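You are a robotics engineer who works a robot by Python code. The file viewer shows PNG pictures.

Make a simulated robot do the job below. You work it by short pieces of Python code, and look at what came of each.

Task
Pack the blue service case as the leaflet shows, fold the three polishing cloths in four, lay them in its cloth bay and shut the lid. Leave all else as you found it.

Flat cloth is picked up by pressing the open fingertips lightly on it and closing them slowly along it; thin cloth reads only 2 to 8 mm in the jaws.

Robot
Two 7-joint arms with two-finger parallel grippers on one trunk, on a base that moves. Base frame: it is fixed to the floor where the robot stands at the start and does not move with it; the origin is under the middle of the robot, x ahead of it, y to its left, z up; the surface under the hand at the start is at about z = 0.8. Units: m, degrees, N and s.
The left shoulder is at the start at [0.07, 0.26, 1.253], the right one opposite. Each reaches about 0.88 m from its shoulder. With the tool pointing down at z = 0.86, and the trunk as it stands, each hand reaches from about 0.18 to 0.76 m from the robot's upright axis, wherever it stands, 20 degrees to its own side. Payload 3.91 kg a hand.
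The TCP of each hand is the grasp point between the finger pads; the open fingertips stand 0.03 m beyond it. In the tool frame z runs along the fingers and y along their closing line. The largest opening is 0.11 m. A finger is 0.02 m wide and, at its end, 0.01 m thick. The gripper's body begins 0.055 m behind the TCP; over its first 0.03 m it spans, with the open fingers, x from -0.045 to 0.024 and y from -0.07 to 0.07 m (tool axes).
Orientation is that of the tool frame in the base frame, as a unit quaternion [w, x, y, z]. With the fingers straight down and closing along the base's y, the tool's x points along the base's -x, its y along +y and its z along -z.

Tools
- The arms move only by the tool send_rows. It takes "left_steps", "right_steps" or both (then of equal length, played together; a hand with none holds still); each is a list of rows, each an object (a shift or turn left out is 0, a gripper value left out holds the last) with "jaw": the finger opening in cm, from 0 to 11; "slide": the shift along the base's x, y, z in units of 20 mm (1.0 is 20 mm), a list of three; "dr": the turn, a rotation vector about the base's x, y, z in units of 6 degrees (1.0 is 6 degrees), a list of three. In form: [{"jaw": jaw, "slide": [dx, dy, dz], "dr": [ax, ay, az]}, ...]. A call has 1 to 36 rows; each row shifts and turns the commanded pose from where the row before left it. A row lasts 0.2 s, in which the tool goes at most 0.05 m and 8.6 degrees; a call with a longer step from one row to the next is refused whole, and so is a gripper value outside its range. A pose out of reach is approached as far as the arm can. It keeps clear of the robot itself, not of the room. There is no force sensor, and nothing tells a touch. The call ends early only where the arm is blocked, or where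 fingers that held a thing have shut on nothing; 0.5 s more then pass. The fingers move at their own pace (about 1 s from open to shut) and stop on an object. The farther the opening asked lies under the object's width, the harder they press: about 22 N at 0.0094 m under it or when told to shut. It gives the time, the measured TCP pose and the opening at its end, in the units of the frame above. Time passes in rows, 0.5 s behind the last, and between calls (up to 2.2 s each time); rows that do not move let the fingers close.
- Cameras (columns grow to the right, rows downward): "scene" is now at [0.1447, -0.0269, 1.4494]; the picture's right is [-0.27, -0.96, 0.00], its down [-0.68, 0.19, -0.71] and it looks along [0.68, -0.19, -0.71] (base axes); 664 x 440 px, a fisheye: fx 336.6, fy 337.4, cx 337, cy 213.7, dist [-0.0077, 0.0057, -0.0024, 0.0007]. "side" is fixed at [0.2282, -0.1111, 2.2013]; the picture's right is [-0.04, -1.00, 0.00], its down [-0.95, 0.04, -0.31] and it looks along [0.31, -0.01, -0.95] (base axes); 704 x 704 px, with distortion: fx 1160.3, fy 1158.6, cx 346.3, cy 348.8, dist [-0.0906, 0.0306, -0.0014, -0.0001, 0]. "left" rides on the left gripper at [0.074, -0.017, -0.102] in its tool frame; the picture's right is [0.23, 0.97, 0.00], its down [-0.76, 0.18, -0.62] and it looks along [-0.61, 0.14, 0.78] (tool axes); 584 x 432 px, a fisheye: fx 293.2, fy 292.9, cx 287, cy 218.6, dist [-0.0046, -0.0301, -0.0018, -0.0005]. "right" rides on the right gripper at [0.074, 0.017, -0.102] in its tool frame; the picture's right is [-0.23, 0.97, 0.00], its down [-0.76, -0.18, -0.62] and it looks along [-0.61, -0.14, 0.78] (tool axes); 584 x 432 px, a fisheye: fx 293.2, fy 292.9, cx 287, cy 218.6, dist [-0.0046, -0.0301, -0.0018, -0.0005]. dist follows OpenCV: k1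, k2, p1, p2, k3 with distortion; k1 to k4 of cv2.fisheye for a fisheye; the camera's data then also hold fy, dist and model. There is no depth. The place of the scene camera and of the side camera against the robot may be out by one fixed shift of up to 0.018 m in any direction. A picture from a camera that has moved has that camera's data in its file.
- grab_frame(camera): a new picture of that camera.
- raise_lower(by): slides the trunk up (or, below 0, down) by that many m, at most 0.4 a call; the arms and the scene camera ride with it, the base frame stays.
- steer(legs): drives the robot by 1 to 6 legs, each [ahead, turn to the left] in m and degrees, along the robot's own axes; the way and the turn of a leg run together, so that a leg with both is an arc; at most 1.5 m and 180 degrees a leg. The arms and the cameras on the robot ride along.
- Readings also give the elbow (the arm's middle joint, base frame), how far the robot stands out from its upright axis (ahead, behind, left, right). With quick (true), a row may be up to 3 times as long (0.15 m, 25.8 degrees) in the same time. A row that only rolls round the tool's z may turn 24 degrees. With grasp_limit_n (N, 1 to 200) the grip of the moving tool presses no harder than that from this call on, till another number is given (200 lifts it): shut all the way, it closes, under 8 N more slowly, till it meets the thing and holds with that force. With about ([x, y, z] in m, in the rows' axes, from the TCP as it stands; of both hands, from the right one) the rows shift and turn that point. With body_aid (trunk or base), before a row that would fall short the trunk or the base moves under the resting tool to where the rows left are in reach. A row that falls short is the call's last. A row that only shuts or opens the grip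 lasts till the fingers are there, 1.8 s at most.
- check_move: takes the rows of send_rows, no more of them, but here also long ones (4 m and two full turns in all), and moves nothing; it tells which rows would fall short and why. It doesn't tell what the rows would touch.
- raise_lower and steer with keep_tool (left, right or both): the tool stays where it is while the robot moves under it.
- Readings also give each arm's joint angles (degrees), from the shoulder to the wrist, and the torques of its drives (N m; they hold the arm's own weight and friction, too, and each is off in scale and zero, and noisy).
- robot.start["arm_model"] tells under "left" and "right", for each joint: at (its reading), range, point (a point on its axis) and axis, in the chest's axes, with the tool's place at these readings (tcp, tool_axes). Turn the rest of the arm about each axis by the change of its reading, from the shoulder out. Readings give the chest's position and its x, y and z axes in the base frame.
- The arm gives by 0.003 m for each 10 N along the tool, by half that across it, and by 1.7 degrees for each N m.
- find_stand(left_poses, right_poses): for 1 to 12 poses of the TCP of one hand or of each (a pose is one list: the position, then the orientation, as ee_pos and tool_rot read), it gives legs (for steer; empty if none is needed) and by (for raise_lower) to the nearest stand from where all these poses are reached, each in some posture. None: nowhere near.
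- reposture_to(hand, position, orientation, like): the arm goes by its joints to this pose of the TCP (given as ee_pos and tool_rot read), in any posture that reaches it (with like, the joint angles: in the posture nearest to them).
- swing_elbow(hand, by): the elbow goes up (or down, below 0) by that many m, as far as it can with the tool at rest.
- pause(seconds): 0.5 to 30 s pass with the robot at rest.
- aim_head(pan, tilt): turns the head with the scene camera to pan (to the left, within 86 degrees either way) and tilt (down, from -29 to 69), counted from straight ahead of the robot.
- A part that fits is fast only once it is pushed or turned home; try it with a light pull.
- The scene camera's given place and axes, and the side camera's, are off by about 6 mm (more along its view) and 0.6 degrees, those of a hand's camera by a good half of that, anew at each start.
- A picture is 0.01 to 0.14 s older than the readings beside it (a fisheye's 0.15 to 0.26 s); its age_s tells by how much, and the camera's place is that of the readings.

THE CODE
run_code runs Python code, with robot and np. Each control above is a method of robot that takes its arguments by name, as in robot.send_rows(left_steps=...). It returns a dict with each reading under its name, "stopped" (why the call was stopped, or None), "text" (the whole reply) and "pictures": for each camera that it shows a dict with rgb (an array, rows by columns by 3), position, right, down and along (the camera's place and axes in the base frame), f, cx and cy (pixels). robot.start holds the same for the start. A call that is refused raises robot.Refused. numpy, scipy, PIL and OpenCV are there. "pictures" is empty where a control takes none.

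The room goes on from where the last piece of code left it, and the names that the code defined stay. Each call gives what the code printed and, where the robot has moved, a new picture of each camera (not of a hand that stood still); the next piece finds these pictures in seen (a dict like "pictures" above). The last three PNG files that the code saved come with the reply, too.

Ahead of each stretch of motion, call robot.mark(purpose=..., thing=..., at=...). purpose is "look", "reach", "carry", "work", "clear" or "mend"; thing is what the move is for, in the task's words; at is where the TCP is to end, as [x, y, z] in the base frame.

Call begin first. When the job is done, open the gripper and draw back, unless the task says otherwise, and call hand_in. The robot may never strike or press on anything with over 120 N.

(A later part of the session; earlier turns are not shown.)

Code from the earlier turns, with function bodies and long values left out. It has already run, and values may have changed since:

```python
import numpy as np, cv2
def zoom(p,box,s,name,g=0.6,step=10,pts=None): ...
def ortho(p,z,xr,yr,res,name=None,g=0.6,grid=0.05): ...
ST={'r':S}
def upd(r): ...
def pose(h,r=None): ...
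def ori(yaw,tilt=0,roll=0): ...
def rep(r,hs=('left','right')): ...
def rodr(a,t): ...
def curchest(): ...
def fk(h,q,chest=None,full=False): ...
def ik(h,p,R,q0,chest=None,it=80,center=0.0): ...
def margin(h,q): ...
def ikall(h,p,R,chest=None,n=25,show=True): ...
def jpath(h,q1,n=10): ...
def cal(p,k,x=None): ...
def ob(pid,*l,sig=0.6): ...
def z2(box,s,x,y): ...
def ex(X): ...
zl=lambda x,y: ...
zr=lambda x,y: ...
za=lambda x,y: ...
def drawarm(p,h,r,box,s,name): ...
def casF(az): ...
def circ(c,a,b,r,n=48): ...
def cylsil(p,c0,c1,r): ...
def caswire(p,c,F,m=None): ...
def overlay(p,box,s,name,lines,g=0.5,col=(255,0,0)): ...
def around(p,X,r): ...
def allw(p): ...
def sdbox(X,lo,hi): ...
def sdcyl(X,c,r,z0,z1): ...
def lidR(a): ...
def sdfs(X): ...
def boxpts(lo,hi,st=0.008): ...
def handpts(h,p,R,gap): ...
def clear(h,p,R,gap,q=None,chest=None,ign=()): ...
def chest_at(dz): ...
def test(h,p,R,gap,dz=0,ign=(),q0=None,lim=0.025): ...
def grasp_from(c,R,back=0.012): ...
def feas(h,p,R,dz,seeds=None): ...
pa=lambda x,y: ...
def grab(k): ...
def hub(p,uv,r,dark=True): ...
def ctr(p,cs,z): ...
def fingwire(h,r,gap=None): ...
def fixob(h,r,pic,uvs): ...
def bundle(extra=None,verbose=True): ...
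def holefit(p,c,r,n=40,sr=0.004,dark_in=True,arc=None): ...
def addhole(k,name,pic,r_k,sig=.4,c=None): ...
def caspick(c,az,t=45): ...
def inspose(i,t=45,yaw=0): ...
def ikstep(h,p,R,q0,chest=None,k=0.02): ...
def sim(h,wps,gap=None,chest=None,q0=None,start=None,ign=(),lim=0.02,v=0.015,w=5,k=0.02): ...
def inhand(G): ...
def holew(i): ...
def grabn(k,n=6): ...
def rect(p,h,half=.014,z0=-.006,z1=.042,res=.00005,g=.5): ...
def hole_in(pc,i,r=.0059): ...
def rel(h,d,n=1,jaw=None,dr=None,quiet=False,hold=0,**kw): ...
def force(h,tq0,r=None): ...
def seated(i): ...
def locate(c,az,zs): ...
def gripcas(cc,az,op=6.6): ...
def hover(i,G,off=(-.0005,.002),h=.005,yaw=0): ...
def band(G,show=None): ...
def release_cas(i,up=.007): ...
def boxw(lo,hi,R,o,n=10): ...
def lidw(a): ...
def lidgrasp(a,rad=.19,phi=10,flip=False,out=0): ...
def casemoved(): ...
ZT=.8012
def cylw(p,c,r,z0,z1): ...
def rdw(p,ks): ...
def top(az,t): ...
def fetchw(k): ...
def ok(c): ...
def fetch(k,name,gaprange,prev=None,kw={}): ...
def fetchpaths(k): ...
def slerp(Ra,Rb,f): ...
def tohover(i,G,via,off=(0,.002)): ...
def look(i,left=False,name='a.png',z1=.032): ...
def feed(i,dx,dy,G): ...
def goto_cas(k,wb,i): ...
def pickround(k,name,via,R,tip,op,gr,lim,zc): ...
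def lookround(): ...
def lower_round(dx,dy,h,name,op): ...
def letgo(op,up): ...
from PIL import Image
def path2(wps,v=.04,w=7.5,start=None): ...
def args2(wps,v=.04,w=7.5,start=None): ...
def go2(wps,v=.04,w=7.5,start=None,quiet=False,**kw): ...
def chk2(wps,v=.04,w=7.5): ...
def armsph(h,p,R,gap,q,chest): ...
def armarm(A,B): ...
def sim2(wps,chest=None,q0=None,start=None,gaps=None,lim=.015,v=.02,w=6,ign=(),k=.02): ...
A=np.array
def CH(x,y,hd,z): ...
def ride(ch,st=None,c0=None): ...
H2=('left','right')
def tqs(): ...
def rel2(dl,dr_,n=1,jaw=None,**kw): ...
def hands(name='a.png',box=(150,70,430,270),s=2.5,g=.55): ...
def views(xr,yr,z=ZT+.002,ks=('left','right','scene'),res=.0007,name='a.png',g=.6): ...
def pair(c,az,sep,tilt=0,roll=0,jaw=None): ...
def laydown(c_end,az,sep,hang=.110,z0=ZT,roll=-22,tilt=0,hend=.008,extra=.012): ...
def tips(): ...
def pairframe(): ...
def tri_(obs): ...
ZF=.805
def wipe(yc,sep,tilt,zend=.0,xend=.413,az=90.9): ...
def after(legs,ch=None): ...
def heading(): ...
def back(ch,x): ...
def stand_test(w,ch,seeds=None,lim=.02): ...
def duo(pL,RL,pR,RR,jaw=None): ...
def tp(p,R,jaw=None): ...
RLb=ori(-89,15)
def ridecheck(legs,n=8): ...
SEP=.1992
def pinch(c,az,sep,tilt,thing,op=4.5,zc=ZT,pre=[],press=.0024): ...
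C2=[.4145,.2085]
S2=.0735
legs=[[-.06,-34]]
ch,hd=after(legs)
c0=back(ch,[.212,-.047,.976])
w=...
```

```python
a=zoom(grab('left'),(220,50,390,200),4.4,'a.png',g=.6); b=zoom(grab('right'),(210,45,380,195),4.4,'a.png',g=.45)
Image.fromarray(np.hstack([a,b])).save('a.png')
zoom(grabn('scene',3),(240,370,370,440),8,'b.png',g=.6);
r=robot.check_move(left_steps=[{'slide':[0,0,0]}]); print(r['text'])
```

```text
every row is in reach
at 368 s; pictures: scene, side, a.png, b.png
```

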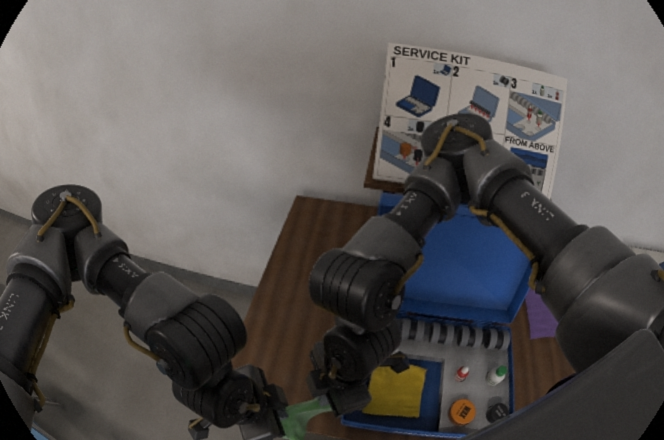

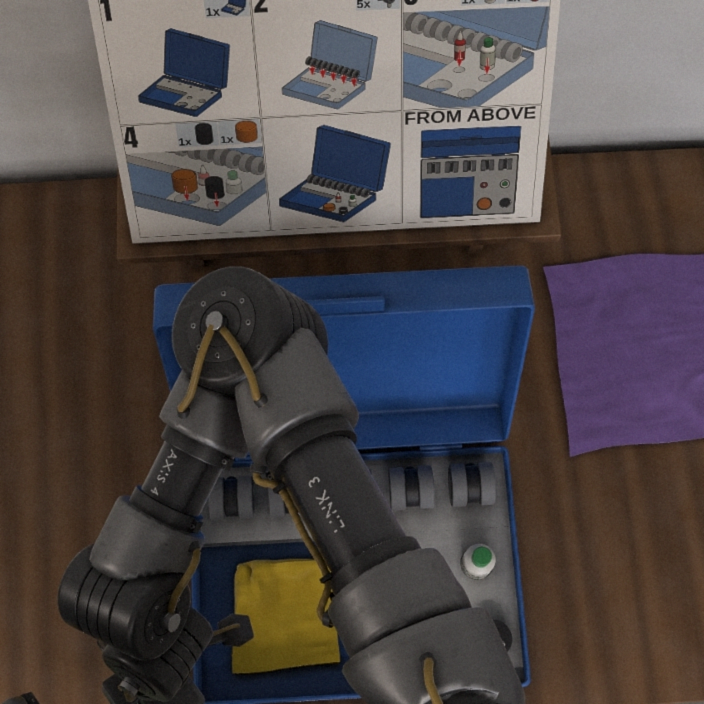

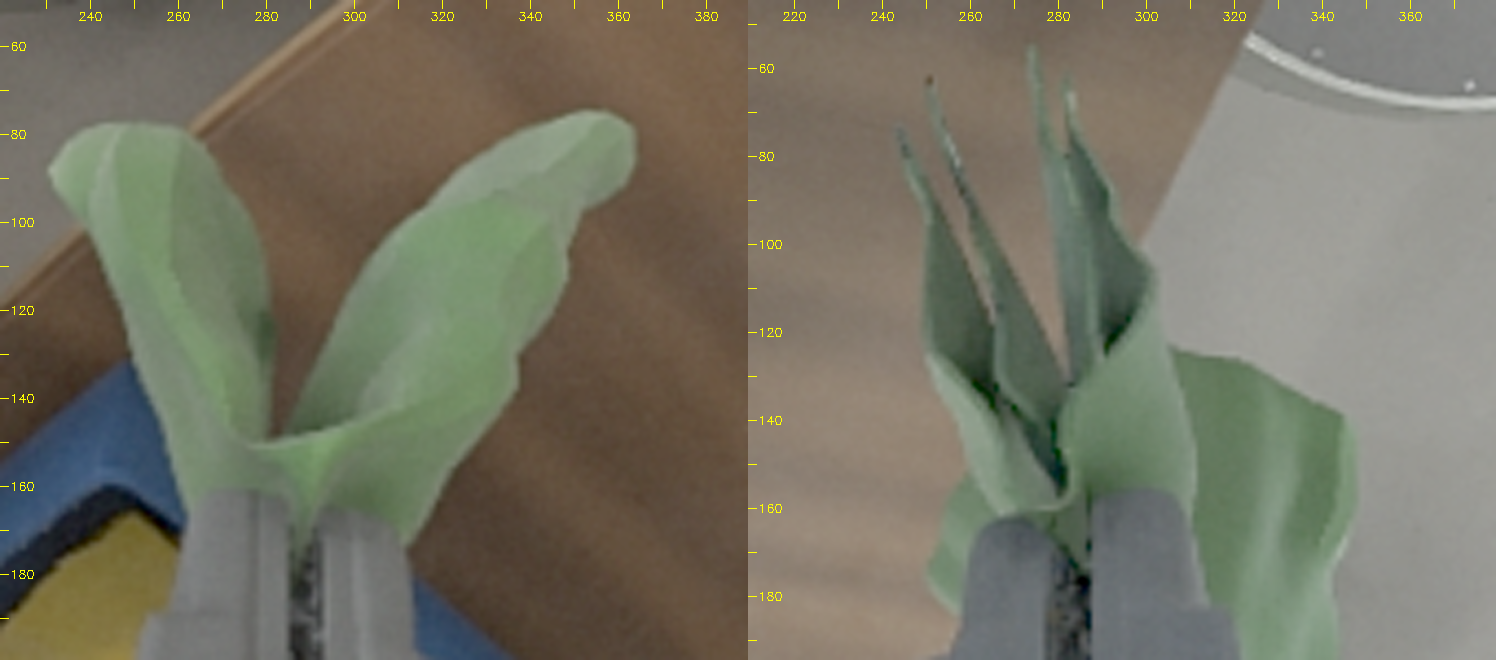

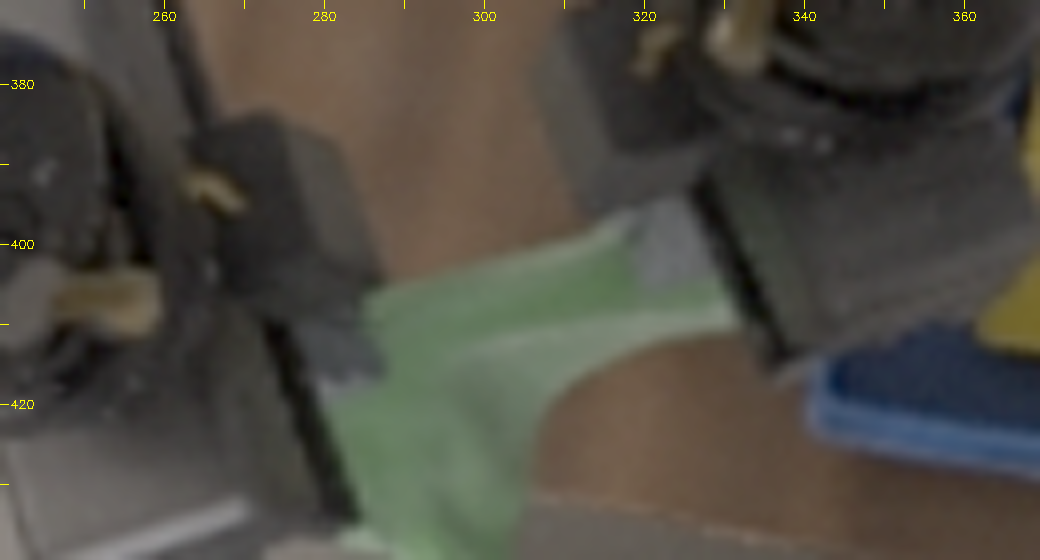

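```python
robot.mark(purpose='carry',thing='green polishing cloth into the cloth bay',at=[.405,-.09,.856])
r=upd(robot.steer(legs=legs)); print(r['stopped'],heading(),tips(),r['left_finger_gap'],r['right_finger_gap'])
hands('c.png',box=(150,20,430,240),s=2.7)
if not r['stopped'] and min(r['left_finger_gap'],r['right_finger_gap'])>.0015:
    w=wipe(-.045,S2,15,zend=.011,xend=.405); w[0]=pair([.198,-.046,.955],90.9,S2,15)+(.025,); w[1]=pair([.208,-.045,.922],90.9,S2,15)+(.016,)
    s=sim2(w)
    if ok(chk2(w)):
        r=go2(w)
P_=views((.24,.50),(-.19,.09),z=ZF+.012,res=.0006); hands('b.png',box=(60,60,500,270),s=1.75)
```

```text
None -5.958023073712743 {'left': array([ 0.2143, -0.007 ,  0.9722]), 'right': array([ 0.2152, -0.0824,  0.9719])} 0.0022 0.0029
left n 18 ikerr 0.0000 margin 7@0 qend [  66.   16. -107.   87.  -49.  -18.   71.] | 
right n 18 ikerr 0.0000 margin 9@1 qend [  67.   10. -107.   79.  -51.  -11.   58.] | 
  arm-arm 34 mm ('j5', 'j5') @1
20 every row is in reach
left [ 0.4033 -0.0013  0.8561] z [ 0.006 -0.259 -0.966] y [1.    0.015 0.002] gap 0.0022 q [68.5, 15.0, -112.3, 87.7, -45.9, -16.2, 73.9] elbow [0.387, 0.274, 1.226]
right [ 0.4053 -0.09    0.8557] z [-0.002  0.255 -0.967] y [-1.    -0.017 -0.002] gap 0.0029 q [69.7, 9.2, -113.3, 79.9, -47.0, -8.5, 61.1] elbow [0.33, -0.346, 1.231]
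t 375.4 chest [-0.0569, -0.012, 1.3735]
at 375 s; pictures: scene, right, left, side, c.png, a.png, b.png
```

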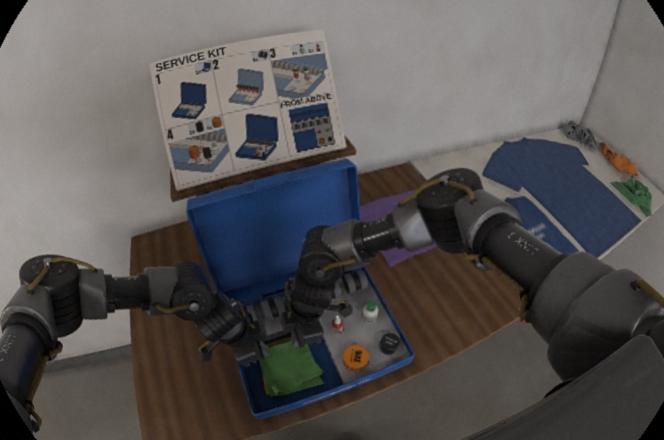

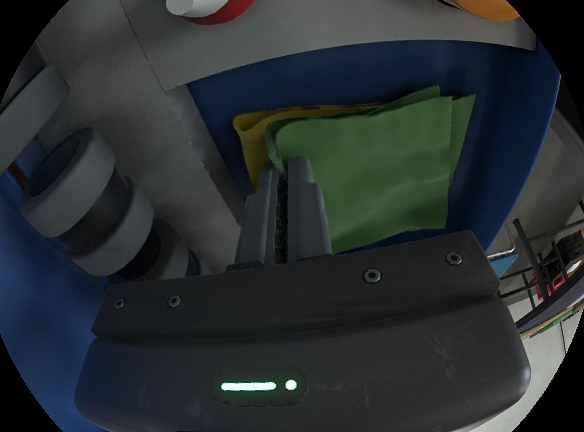

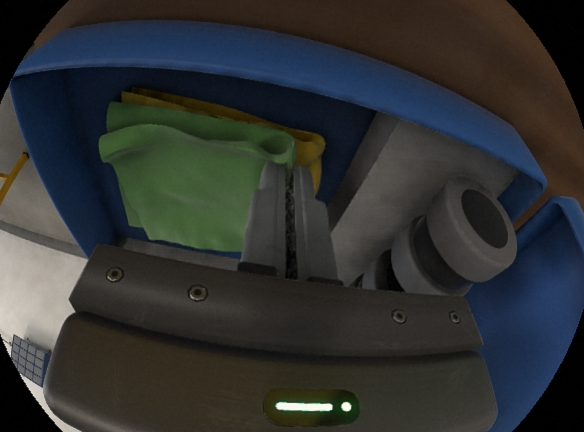

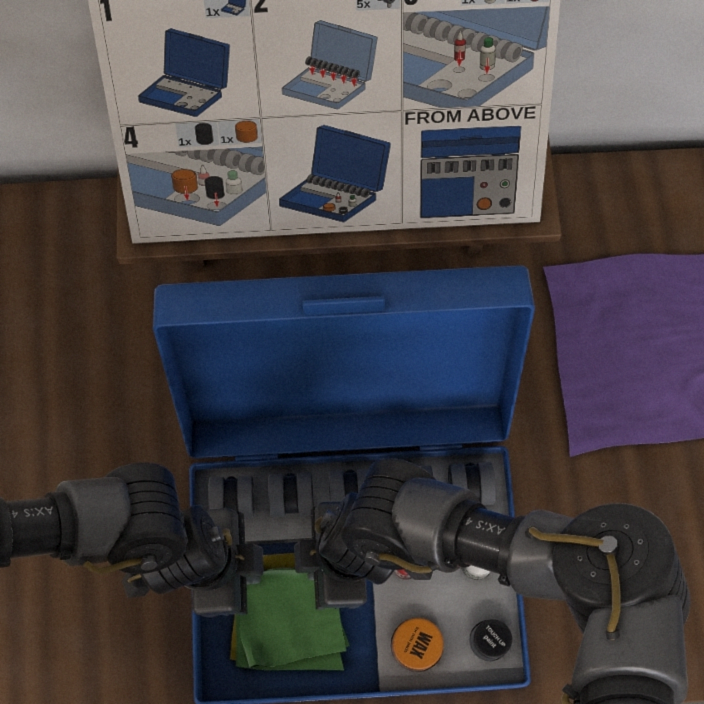

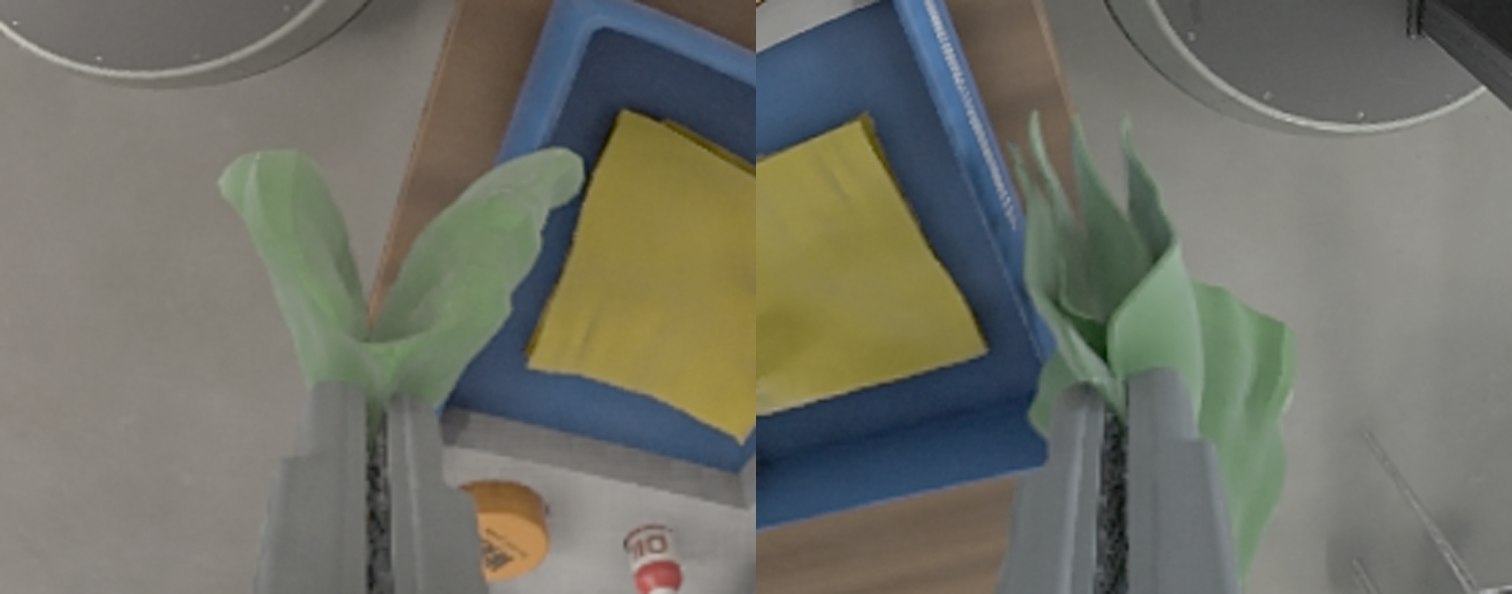

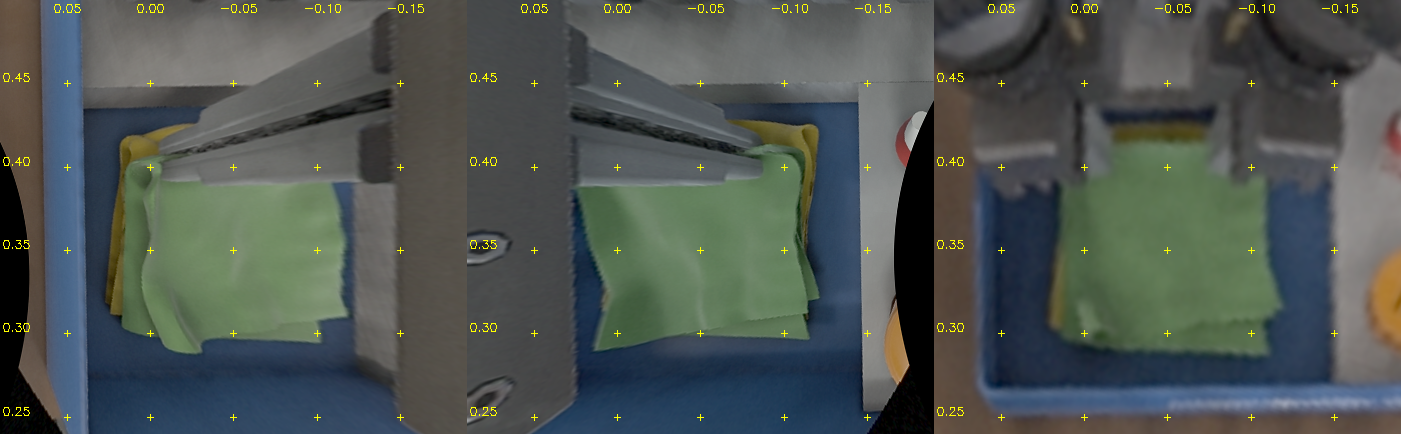

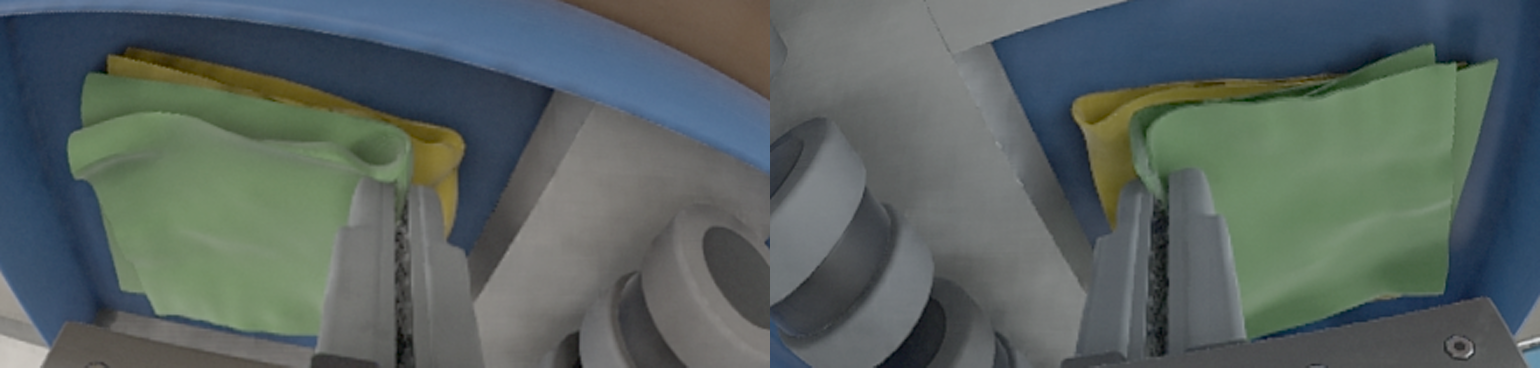

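```python
w=[pair([.414,-.045,.838],90.9,S2,15)+(.008,),pair([.405,-.047,.872],90.9,S2+.012,15)+(.025,)]
s=sim2(w,gaps={'left':.024,'right':.024})
if ok(chk2(w)):
    robot.mark(purpose='clear',thing='green polishing cloth',at=w[-1][1][0].tolist())
    r=upd(robot.send_rows(left_steps=[{'jaw':2.4}],right_steps=[{'jaw':2.4}]))
    r=go2(w)
P_=views((.24,.50),(-.19,.09),z=ZF+.012,res=.0006); hands('b.png',box=(60,30,500,270),s=1.75)
P_['side']=cal(grabn('side',3),'side'); zoom(P_['side'],(210,540,380,690),5,'c.png',g=.6);
```

```text
left n 3 ikerr 0.0000 margin 32@2 qend [  72.   17. -108.   95.  -52.  -17.   78.] | fing-insert 8@0
right n 3 ikerr 0.0000 margin 32@2 qend [  73.   12. -109.   87.  -52.   -9.   65.] | fing-insert 8@0
  arm-arm 37 mm ('body', 'body') @0
4 every row is in reach
left [0.4043 0.0039 0.9015] z [ 0.007 -0.258 -0.966] y [1.    0.015 0.004] gap 0.0241 q [74.1, 16.9, -111.7, 95.3, -49.4, -15.7, 79.8] elbow [0.399, 0.285, 1.259]
right [ 0.4051 -0.098   0.9014] z [-0.005  0.261 -0.965] y [-1.    -0.017  0.001] gap 0.0238 q [75.1, 12.0, -112.3, 88.0, -49.9, -7.8, 66.2] elbow [0.339, -0.365, 1.264]
t 378.1 chest [-0.0574, -0.0119, 1.3721]
at 378 s; pictures: scene, right, left, side, a.png, b.png, c.png
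```

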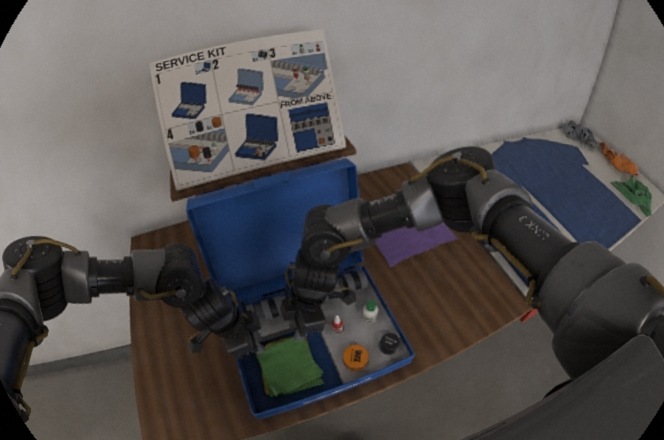

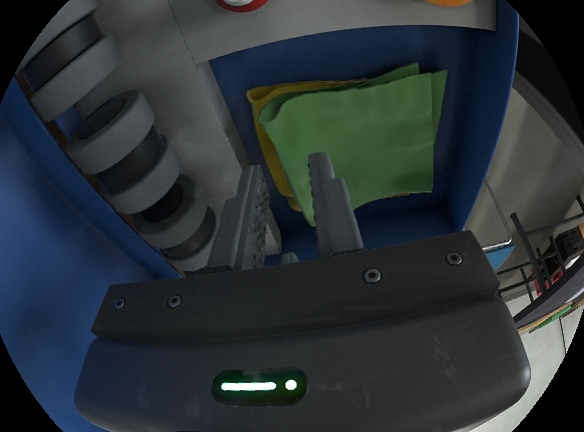

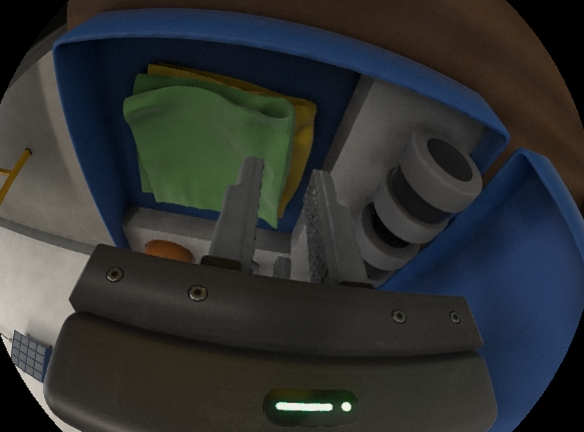

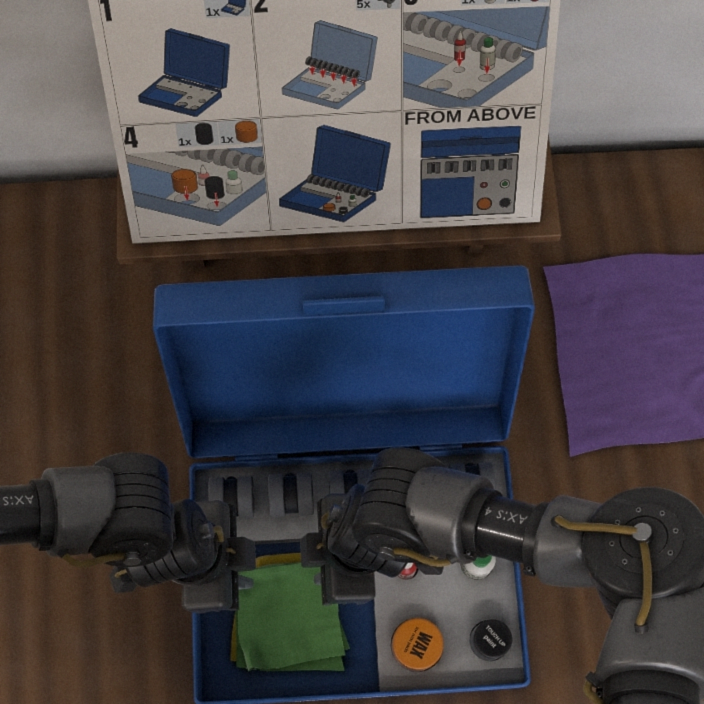

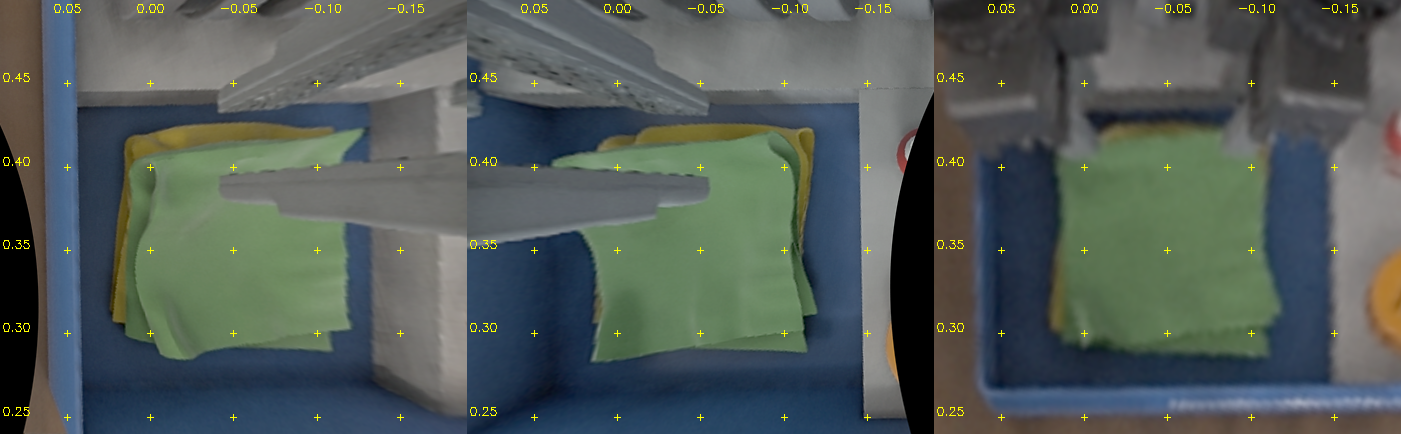

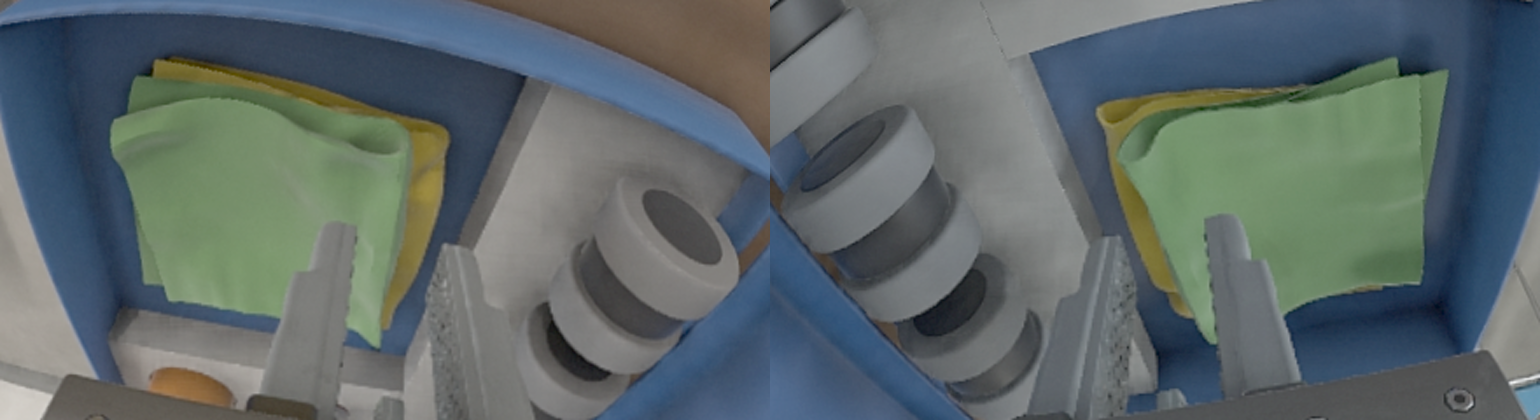

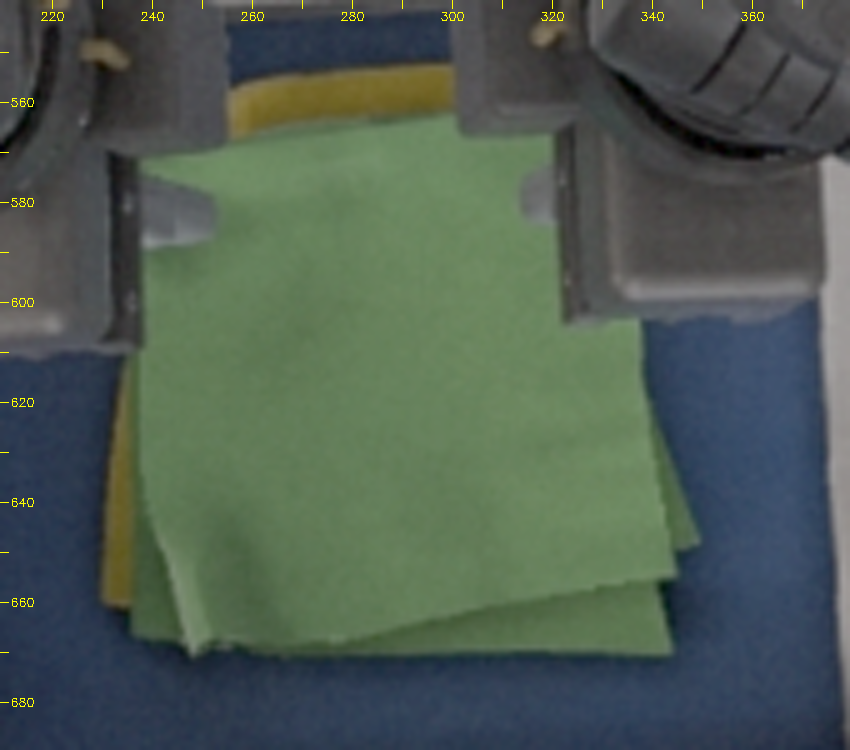

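```python
ps0=cal(robot.start['pictures']['scene'],'scene')
Image.fromarray(np.hstack([ortho(p_,ZT+.002,(.22,.84),(-.76,-.28),.0009,None,g=.6) for p_ in (ps0,P_['scene'],P_['side'])])).save('a.png')
def foldseq(cc,az):
    "cc: centre of the flat cloth; az: first crease; returns waypoints of both folds"
    d=A([np.cos(np.radians(az+90)),np.sin(np.radians(az+90))]); cc=A(cc); ce=cc+d*.058; cs=ce-d*.046
    wl=laydown(ce,az,.2)
    return [pair([*cc,ZT+.06],az,.199),pair([*cc,ZT],az,.199),pair([*(cc-d*.02),ZT+.08],az,.199,0,0,0)]+wl+[pair([*(ce+d*.012),ZT+.022],az,.2,0,-22,3.2),pair([*(ce-d*.007),ZT+.05],az+17,.19,4,-10,4.5),pair([*(ce-d*.033),ZT+.06],az+57,.14,10),pair([*cs,ZT+.05],az+90,.074,15),pair([*cs,ZT+.002],az+90,.074,15),pair([*cs,ZT+.12],az+90,.074,15,0,0)]
for legs,cc in (([[.16,-43]],(.385,-.47)),([[.16,-45]],(.38,-.49)),([[.13,-43]],(.38,-.47)),([[0,-25],[.19,-14]],(.385,-.49))):
    ch,hd=after(legs); print('==',legs,ch[0].round(3),round(hd,1),'rel',(ch[1].T@(np.r_[cc,0]-ch[0]))[:2].round(3))
    stand_test(foldseq(cc,2),ch,lim=.04)
    for t in (20,30):
        Rd=ori(2,t); q=test('right',A([.56,-.52,ZT+.004])-Rd[:,2]*.03,Rd,.11,0) if False else None
        best=min(((e,-margin('right',q)) for q,e in [ik('right',A([.56,-.52,ZT+.004])-Rd[:,2]*.03,Rd,[70,10,-110,50,-50,0,q7],ch,it=70,center=.3) for q7 in (-110,0,110)]),key=lambda x:(x[0]>1e-3,x[1])); print('   drag tilt',t,np.round(best,3))
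```

```text
== [[0.16, -43]] [ 0.081 -0.084  1.372] -48.9 rel [ 0.491 -0.025]
left n 52 ikerr 0.0000 margin 6@51 qend [ 66.   9. -91. 100. -78. -36. 136.] | fore-lid -18@23, cam-lid -8@24, fing-table -1@45, body-c4 11@24, j5-lid 15@23, body-rim 16@23, fing-rim 26@25, cam-cln 28@45, body-cln 29@24, fing-insert 33@25, fing-c4 35@25, body-insert 37@23
right n 52 ikerr 0.0000 margin 1@24 qend [  80.    6. -109.   70.  -64.   12.   15.] | fing-table -1@45, body-rim 18@23, body-paint 33@23, fing-rim 34@24, body-insert 38@23
  arm-arm 38 mm ('body', 'body') @42
   drag tilt 20 [ 0.298 -1.   ]
   drag tilt 30 [  0.    -10.516]
== [[0.16, -45]] [ 0.08  -0.086  1.372] -50.9 rel [ 0.503 -0.021]
left n 52 ikerr 0.0001 margin 5@51 qend [ 65.   9. -89.  98. -79. -36. 135.] | fore-lid -18@23, fing-table -1@45, cam-lid 10@24, j5-lid 21@23, body-c4 29@24, body-rim 29@23
right n 52 ikerr 0.0000 margin 2@24 qend [  80.    3. -110.   65.  -65.   15.   11.] | fing-table -1@45, body-rim 33@23
  arm-arm 38 mm ('body', 'body') @42
   drag tilt 20 [ 0.065 -1.006]
   drag tilt 30 [ 0.    -2.191]
== [[0.13, -43]] [ 0.055 -0.07   1.372] -48.9 rel [ 0.515 -0.018]
left n 52 ikerr 0.0001 margin 2@12 qend [ 66.  10. -89.  96. -77. -34. 130.] | cam-lid -4@24, fing-table -1@45, fore-lid 7@23, body-c4 11@24, body-rim 16@23, fing-rim 26@25, body-cln 27@24, j5-lid 27@23, cam-cln 31@45, fing-insert 33@25, fing-c4 35@25, body-insert 37@23
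right n 52 ikerr 0.0000 margin 2@24 qend [  80.    2. -110.   61.  -65.   16.   10.] | fing-table -1@45, body-rim 17@23, fing-rim 33@24, body-paint 34@23, body-insert 38@23
  arm-arm 20 mm ('j5', 'j5') @12
   drag tilt 20 [ 0.275 -1.   ]
   drag tilt 30 [ 0.299 -1.   ]
== [[0, -25], [0.19, -14]] [ 0.092 -0.128  1.372] -44.9 rel [ 0.463 -0.049]
left n 52 ikerr 0.0000 margin 5@51 qend [ 66.   6. -93. 102. -79. -36. 138.] | fore-lid -19@24, fing-table -1@45, cam-lid 8@24, j5-lid 15@23, body-rim 29@23, body-c4 30@24, cam-cln 40@45
right n 52 ikerr 0.0000 margin 0@24 qend [  80.   13. -108.   83.  -63.    7.   24.] | fing-table -1@45, body-rim 33@23
  arm-arm 38 mm ('body', 'body') @42
   drag tilt 20 [  0.    -14.768]
   drag tilt 30 [  0.    -23.579]
at 378 s; pictures: a.png
```

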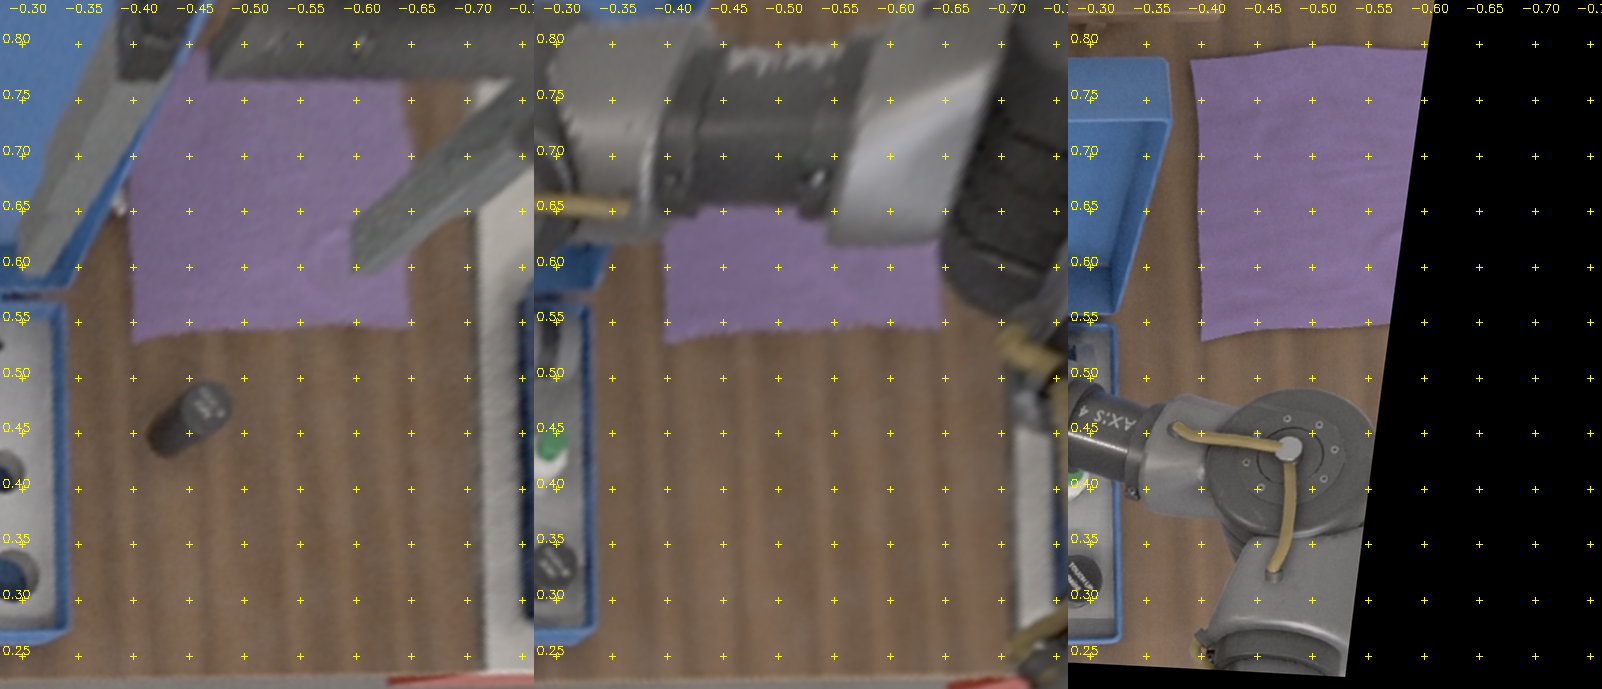

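```python
def foldseq(cc,az,roll=0,sg=1,az2=None):
    d=A([np.cos(np.radians(az+90)),np.sin(np.radians(az+90))]); cc=A(cc); ce=cc+d*.05; cs=ce-d*.046
    wl=laydown(ce,az,.2,roll=roll)
    return [pair([*cc,ZT+.06],az,.199),pair([*cc,ZT],az,.199),pair([*(cc-d*.02),ZT+.08],az,.199,0,0,0)]+wl+[pair([*(ce+d*.012),ZT+.022],az,.2,0,roll,3.2),pair([*(ce-d*.007),ZT+.05],az+sg*17,.19,4,0,4.5),pair([*(ce-d*.033),ZT+.06],az+sg*57,.14,10),pair([*cs,ZT+.05],az+sg*90,.074,15),pair([*cs,ZT+.002],az+sg*90,.074,15),pair([*cs,ZT+.12],az+sg*90,.074,15,0,0)]
for legs,cc,az in (([[0,-25],[.19,-20]],(.385,-.50),0),([[0,-30],[.19,-15]],(.375,-.51),-5),([[0,-47],[.17,0]],(.375,-.51),-5),([[.18,-45]],(.375,-.49),0),([[0,-42],[.20,0]],(.385,-.52),0)):
    ch,hd=after(legs); print('==',legs,cc,ch[0].round(3),round(hd,1),'rel',(ch[1].T@(np.r_[cc,0]-ch[0]))[:2].round(3))
    stand_test(foldseq(cc,az),ch,lim=.045)
    for t in (20,28):
        Rd=ori(2,t)
        best=min(((e,-margin('right',q),q[6]) for q,e in [ik('right',A([.568,-.523,ZT+.004])-Rd[:,2]*.03,Rd,[70,10,-110,50,-50,0,q7],ch,it=70,center=.3) for q7 in (0,60,110,150)]),key=lambda x:(x[0]>1e-3,x[1])); print('   drag tilt',t,np.round(best,3))
```

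```text
== [[0, -25], [0.19, -20]] (0.385, -0.5) [ 0.085 -0.136  1.372] -50.9 rel [0.472 0.003]
left n 49 ikerr 0.0000 margin 7@48 qend [ 67.  12. -94. 105. -77. -36. 139.] | fore-lid -8@42, fing-table -1@42
right n 49 ikerr 0.0000 margin 13@9 qend [  80.    4. -108.   71.  -65.   10.   18.] | fing-table -1@42
  arm-arm 38 mm ('body', 'body') @39
   drag tilt 20 [ 0.016 -1.    10.979]
   drag tilt 28 [ 0.    -6.194 29.154]
== [[0, -30], [0.19, -15]] (0.375, -0.51) [ 0.08  -0.142  1.372] -50.9 rel [ 0.471 -0.003]
left n 49 ikerr 0.0000 margin 8@48 qend [ 67.  13. -93. 104. -76. -35. 132.] | fore-lid -4@42, fing-table -1@42
right n 49 ikerr 0.0000 margin 13@9 qend [  79.    6. -107.   75.  -64.    8.   24.] | fing-table -1@42
  arm-arm 38 mm ('body', 'body') @39
   drag tilt 20 [ 0.028 -1.    13.956]
   drag tilt 28 [ 0.    -4.533 19.049]
== [[0, -47], [0.17, 0]] (0.375, -0.51) [ 0.045 -0.148  1.372] -52.9 rel [0.488 0.045]
left n 49 ikerr 0.0000 margin 10@48 qend [ 66.  20. -91. 106. -74. -34. 128.] | fing-table -1@42, fore-lid 7@43
right n 49 ikerr 0.0000 margin 9@42 qend [  79.   -3. -108.   61.  -65.   13.   19.] | fing-table -1@42
  arm-arm 38 mm ('body', 'body') @39
   drag tilt 20 [  0.067  -1.    120.381]
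   drag tilt 28 [ 0.076 -1.    -3.596]
== [[0.18, -45]] (0.375, -0.49) [ 0.097 -0.095  1.372] -50.9 rel [ 0.482 -0.033]
left n 49 ikerr 0.0000 margin 6@48 qend [ 66.   7. -92.  99. -78. -35. 137.] | fing-table -1@42, fore-lid 4@43
right n 49 ikerr 0.0000 margin 14@12 qend [  80.    8. -108.   73.  -65.   11.   15.] | fing-table -1@42
  arm-arm 38 mm ('body', 'body') @39
   drag tilt 20 [  0.012  -1.    113.768]
   drag tilt 28 [ 0.    -7.63  13.416]
== [[0, -42], [0.2, 0]] (0.385, -0.52) [ 0.077 -0.16   1.372] -47.9 rel [ 0.474 -0.012]
left n 49 ikerr 0.0000 margin 7@48 qend [ 67.  11. -93. 103. -77. -35. 135.] | fing-table -1@42, fore-lid 2@43
right n 49 ikerr 0.0000 margin 13@9 qend [  80.    7. -108.   74.  -64.    9.   21.] | fing-table -1@42
  arm-arm 38 mm ('body', 'body') @39
   drag tilt 20 [ 0.    -1.869  6.796]
   drag tilt 28 [  0.    -10.54   48.074]
at 378 s; pictures: none, as the robot has not moved
```

```python
print(ST['r']['t'],heading(),curchest()[0],tips())
def CHz(ch,z): return (np.r_[ch[0][:2],z],ch[1])
for legs,cc,az,sg,cz in (([[0,-42],[.20,0]],(.385,-.52),0,1,1.425),([[0,-42],[.20,0]],(.385,-.50),90,-1,1.372),([[0,-60],[.22,30]],(.42,-.49),98,-1,1.372),([[0,-55],[.24,20]],(.41,-.50),95,-1,1.372),([[0,-84],[.26,0],[0,60]],(.42,-.49),100,-1,1.372)):
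    ch,hd=after(legs); ch=CHz(ch,cz); print('==',legs,cc,az,ch[0].round(3),round(hd,1),'rel',(ch[1].T@(np.r_[cc,0]-ch[0]))[:2].round(3))
    stand_test(foldseq(cc,az,sg=sg),ch,lim=.05)
    for t in (20,28):
        Rd=ori(2,t)
        best=min(((e,-margin('right',q),q[6]) for q,e in [ik('right',A([.568,-.523,ZT+.004])-Rd[:,2]*.03,Rd,[70,10,-110,50,-50,0,q7],ch,it=70,center=.3) for q7 in (0,60,110,150)]),key=lambda x:(x[0]>1e-3,x[1])); print('   drag tilt',t,np.round(best,3))
```

```text
378.1 -5.928936642930115 [-0.0574 -0.0119  1.3721] {'left': array([ 0.4045, -0.0038,  0.8725]), 'right': array([ 0.4049, -0.0902,  0.8724])}
== [[0, -42], [0.2, 0]] (0.385, -0.52) 0 [ 0.077 -0.16   1.425] -47.9 rel [ 0.474 -0.012]
left n 49 ikerr 0.0001 margin 3@12 qend [ 51.  11. -79.  94. -79. -46. 117.] | fing-table -1@42, fore-lid 18@35
right n 49 ikerr 0.0000 margin 12@12 qend [  73.    5. -106.   65.  -64.    6.   13.] | fing-table -1@42
  arm-arm 38 mm ('body', 'body') @39
   drag tilt 20 [ 0.05 -1.   -5.03]
   drag tilt 28 [  0.015  -1.    -19.123]
== [[0, -42], [0.2, 0]] (0.385, -0.5) 90 [ 0.077 -0.16   1.372] -47.9 rel [0.459 0.001]
left n 49 ikerr 0.0000 margin 12@8 qend [  79.    8. -106.   80.  -63.    5.   30.] | fing-table -1@42, fore-lid 29@3, cam-cln 47@3
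right n 49 ikerr 0.0000 margin 9@48 qend [ 67.  14. -94. 107. -75. -34. 129.] | fing-table -1@42
  arm-arm 38 mm ('body', 'body') @39
   drag tilt 20 [ 0.    -1.889  6.899]
   drag tilt 28 [  0.    -10.555  48.115]
== [[0, -60], [0.22, 30]] (0.42, -0.49) 98 [ 0.08  -0.181  1.372] -35.9 rel [ 0.457 -0.051]
left n 49 ikerr 0.0000 margin 11@8 qend [  79.   -1. -107.   71.  -64.    8.   27.] | fing-table -1@42, fore-lid 36@3, cam-cln 41@3
right n 49 ikerr 0.0000 margin 9@48 qend [ 67.  21. -94. 113. -75. -35. 132.] | fing-table -1@42
  arm-arm 38 mm ('body', 'body') @39
   drag tilt 20 [  0.    -24.237  76.521]
   drag tilt 28 [  0.    -29.899  72.773]
== [[0, -55], [0.24, 20]] (0.41, -0.5) 95 [ 0.093 -0.197  1.372] -40.9 rel [ 0.438 -0.021]
left n 49 ikerr 0.0000 margin 11@8 qend [  79.    5. -106.   82.  -63.    4.   32.] | fing-table -1@42, fore-lid 19@3, cam-cln 45@3
right n 49 ikerr 0.0000 margin 8@48 qend [ 68.  16. -97. 113. -76. -36. 136.] | fing-table -1@42
  arm-arm 38 mm ('body', 'body') @39
   drag tilt 20 [  0.    -18.323  71.678]
   drag tilt 28 [  0.    -24.327  69.828]
== [[0, -84], [0.26, 0], [0, 60]] (0.42, -0.49) 100 [-0.057 -0.272  1.372] -29.9 rel [0.522 0.049]
left n 49 ikerr 0.0000 margin 14@12 qend [  80.    6. -109.   60.  -66.   16.    7.] | fing-table -1@42, cam-cln 44@3
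right n 49 ikerr 0.0148 margin 0@10 qend [ 66.   5. -89.  88. -75. -33. 126.] | fing-table -1@42
  arm-arm 19 mm ('j5', 'j5') @10
   drag tilt 20 [ 0.045 -1.    -1.228]
   drag tilt 28 [ 0.019 -1.968  1.79 ]
at 378 s; pictures: none, as the robot has not moved
```

```python
pl=cal(grabn('left',3),'left'); ortho(pl,0.0,(-1.2,.5),(-2.2,.4),.0022,'a.png',g=.6,grid=.2)
legs=[[0,-52],[.22,18]]; ch,hd=after(legs); dh=hd-heading(); print(ch[0].round(3),hd)
wpat=[(tp([.335,-.024,.850],RLb,3.4),tp([.405,-.135,.908],ori(85,12),5),.025),
      (tp([.325,-.014,.829],RLb),tp([.402,-.14,.916],ori(80,12)),.012),
      (tp([.325,.002,.8185],RLb),tp([.40,-.145,.92],ori(77,12)),.008)]
wout=[(tp([.33,.004,.875],RLb),None,.025),(tp(back(ch,[.33,-.37,.94]),ori(-95-dh,3),4.5),tp(back(ch,[.42,-.56,.94]),ori(20-dh,15),11))]
print([x[0].round(3) for x in wout[-1]])
s=sim2(wpat+wout,lim=.03)
def ridesim(legs,s,n=6):
    out=[]
    for li,(s_,t) in enumerate(legs):
        for i in range(1,n+1):
            c_,_=after(legs[:li]+[[s_*i/n,t*i/n]]); st=ride(c_,s['start'])
            for h in H2: out.append((min((round(d*1000),k) for k,d in clear(h,*st[h],s['gaps'][h],s['q0'][h],c_).items()),h,li,i))
    print(sorted(out)[:3])
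ridesim(legs,s)
Rd=ori(2,20); Re=ori(8,20); h0=.0075*np.sin(np.radians(20))
wd=[(None,tp([.565,-.523,ZT+.04],Rd,11)),(None,tp([.569,-.523,ZT+h0],Rd)),(None,tp([.32,-.50,ZT+h0],Re)),(None,tp([.32,-.50,ZT+.03],Re)),(tp([.37,-.385,.91],ori(-85,2)),tp([.37,-.56,ZT+.06],ori(55,10),4.5))]
s2=sim2(wd+foldseq((.42,-.49),98,sg=-1),chest=ch,q0=s['q0'],start=ride(ch,s['start']),gaps=s['gaps'],lim=.05)
```

```text
[ 0.087 -0.177  1.372] -39.92893664293011
[array([ 0.252, -0.034,  0.97 ]), array([ 0.429, -0.149,  0.969])]
left n 16 ikerr 0.0000 margin 6@15 qend [  78.   -4. -109.  118.  -78.  -22.  157.] | fing-insert 10@6, fing-table 15@6, fing-rim 27@5
right n 16 ikerr 0.0000 margin 23@15 qend [  77.   21. -101.  100.  -61.  -18.  104.] | fing-c2 23@1
  arm-arm 56 mm ('body', 'body') @0
[((53, ('fing', 'c4')), 'right', 0, 1), ((63, ('fing', 'cln')), 'right', 0, 2), ((87, ('fing', 'paint')), 'right', 0, 3)]
left n 90 ikerr 0.0000 margin 8@0 qend [  79.    4. -107.   77.  -63.    6.   31.] | fing-table -1@83, fore-lid 33@44, cam-cln 41@44
right n 90 ikerr 0.0000 margin 10@89 qend [ 67.  18. -94. 110. -74. -34. 128.] | fing-table -1@10
  arm-arm 38 mm ('body', 'body') @80
at 378 s; pictures: a.png
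```

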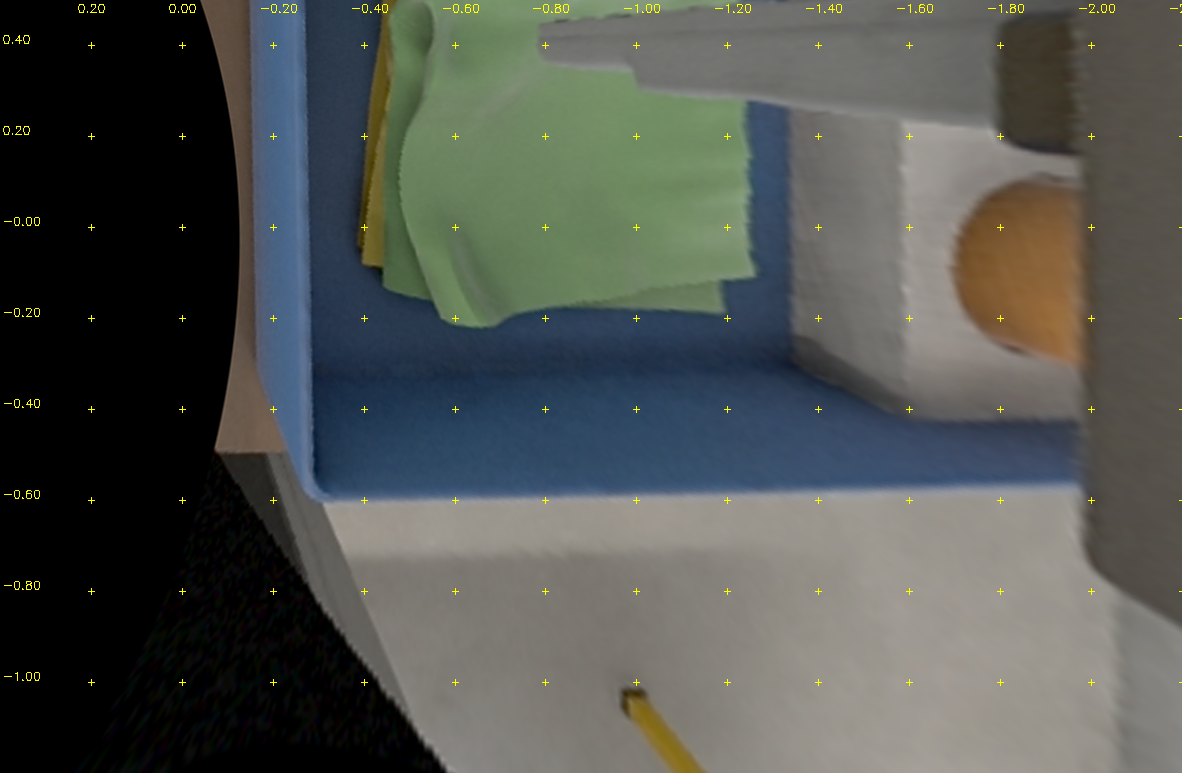

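```python
wout=[(tp([.33,.004,.875],RLb),None,.025),(tp(back(ch,[.37,-.365,.94]),ori(-105-dh,6),4.5),tp(back(ch,[.44,-.57,.94]),ori(15-dh,15),11))]
s=sim2(wpat+wout,lim=.03); ridesim(legs,s)
if ok(chk2(wpat+wout,w=8)):
    robot.mark(purpose='work',thing='smooth the corner of the green polishing cloth',at=wpat[-1][0][0].tolist())
    r=go2(wpat,w=8)
    if not r['stopped']:
        robot.mark(purpose='reach',thing='purple polishing cloth',at=[.559,-.523,.833])
        r=go2(wout,w=8)
P_=views((.24,.50),(-.19,.09),z=ZF+.012,res=.0006,ks=('left','scene','side'))
```

```text
left n 15 ikerr 0.0000 margin 9@14 qend [  78.    5. -108.  120.  -75.  -25.  138.] | fing-insert 10@6, fing-table 15@6, fing-rim 27@5
right n 15 ikerr 0.0000 margin 23@14 qend [  77.   19. -101.   95.  -61.  -18.  106.] | fing-c2 23@1
  arm-arm 56 mm ('body', 'body') @0
[((50, ('fing', 'c4')), 'right', 0, 1), ((62, ('fing', 'cln')), 'right', 0, 2), ((78, ('fing', 'cln')), 'right', 0, 3)]
17 every row is in reach
left [0.3251 0.0099 0.8467] z [-0.001 -0.255 -0.967] y [ 1.     0.014 -0.005] gap 0.0342 q [65.3, 16.8, -115.1, 100.4, -45.1, -27.1, 80.5] elbow [0.377, 0.288, 1.207]
right [ 0.3985 -0.1503  0.9493] z [ 0.049  0.207 -0.977] y [-0.975  0.222 -0.002] gap 0.05 q [79.2, 20.0, -108.8, 100.3, -56.9, -12.9, 83.4] elbow [0.33, -0.416, 1.295]
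t 380.5 chest [-0.0573, -0.0119, 1.3732]
left [ 0.2819 -0.0072  0.97  ] z [ 0.036 -0.104 -0.994] y [ 0.943  0.332 -0.   ] gap 0.0454 q [80.7, 4.1, -112.4, 120.5, -70.2, -24.5, 139.2] elbow [0.41, 0.2, 1.3]
right [ 0.4504 -0.1473  0.9681] z [ 0.164  0.199 -0.966] y [-0.755  0.655  0.007] gap 0.1102 q [79.5, 19.0, -104.6, 95.0, -58.2, -16.0, 107.2] elbow [0.334, -0.41, 1.299]
t 382.9 chest [-0.0573, -0.0127, 1.3737]
at 383 s; pictures: scene, right, left, side, a.png
```

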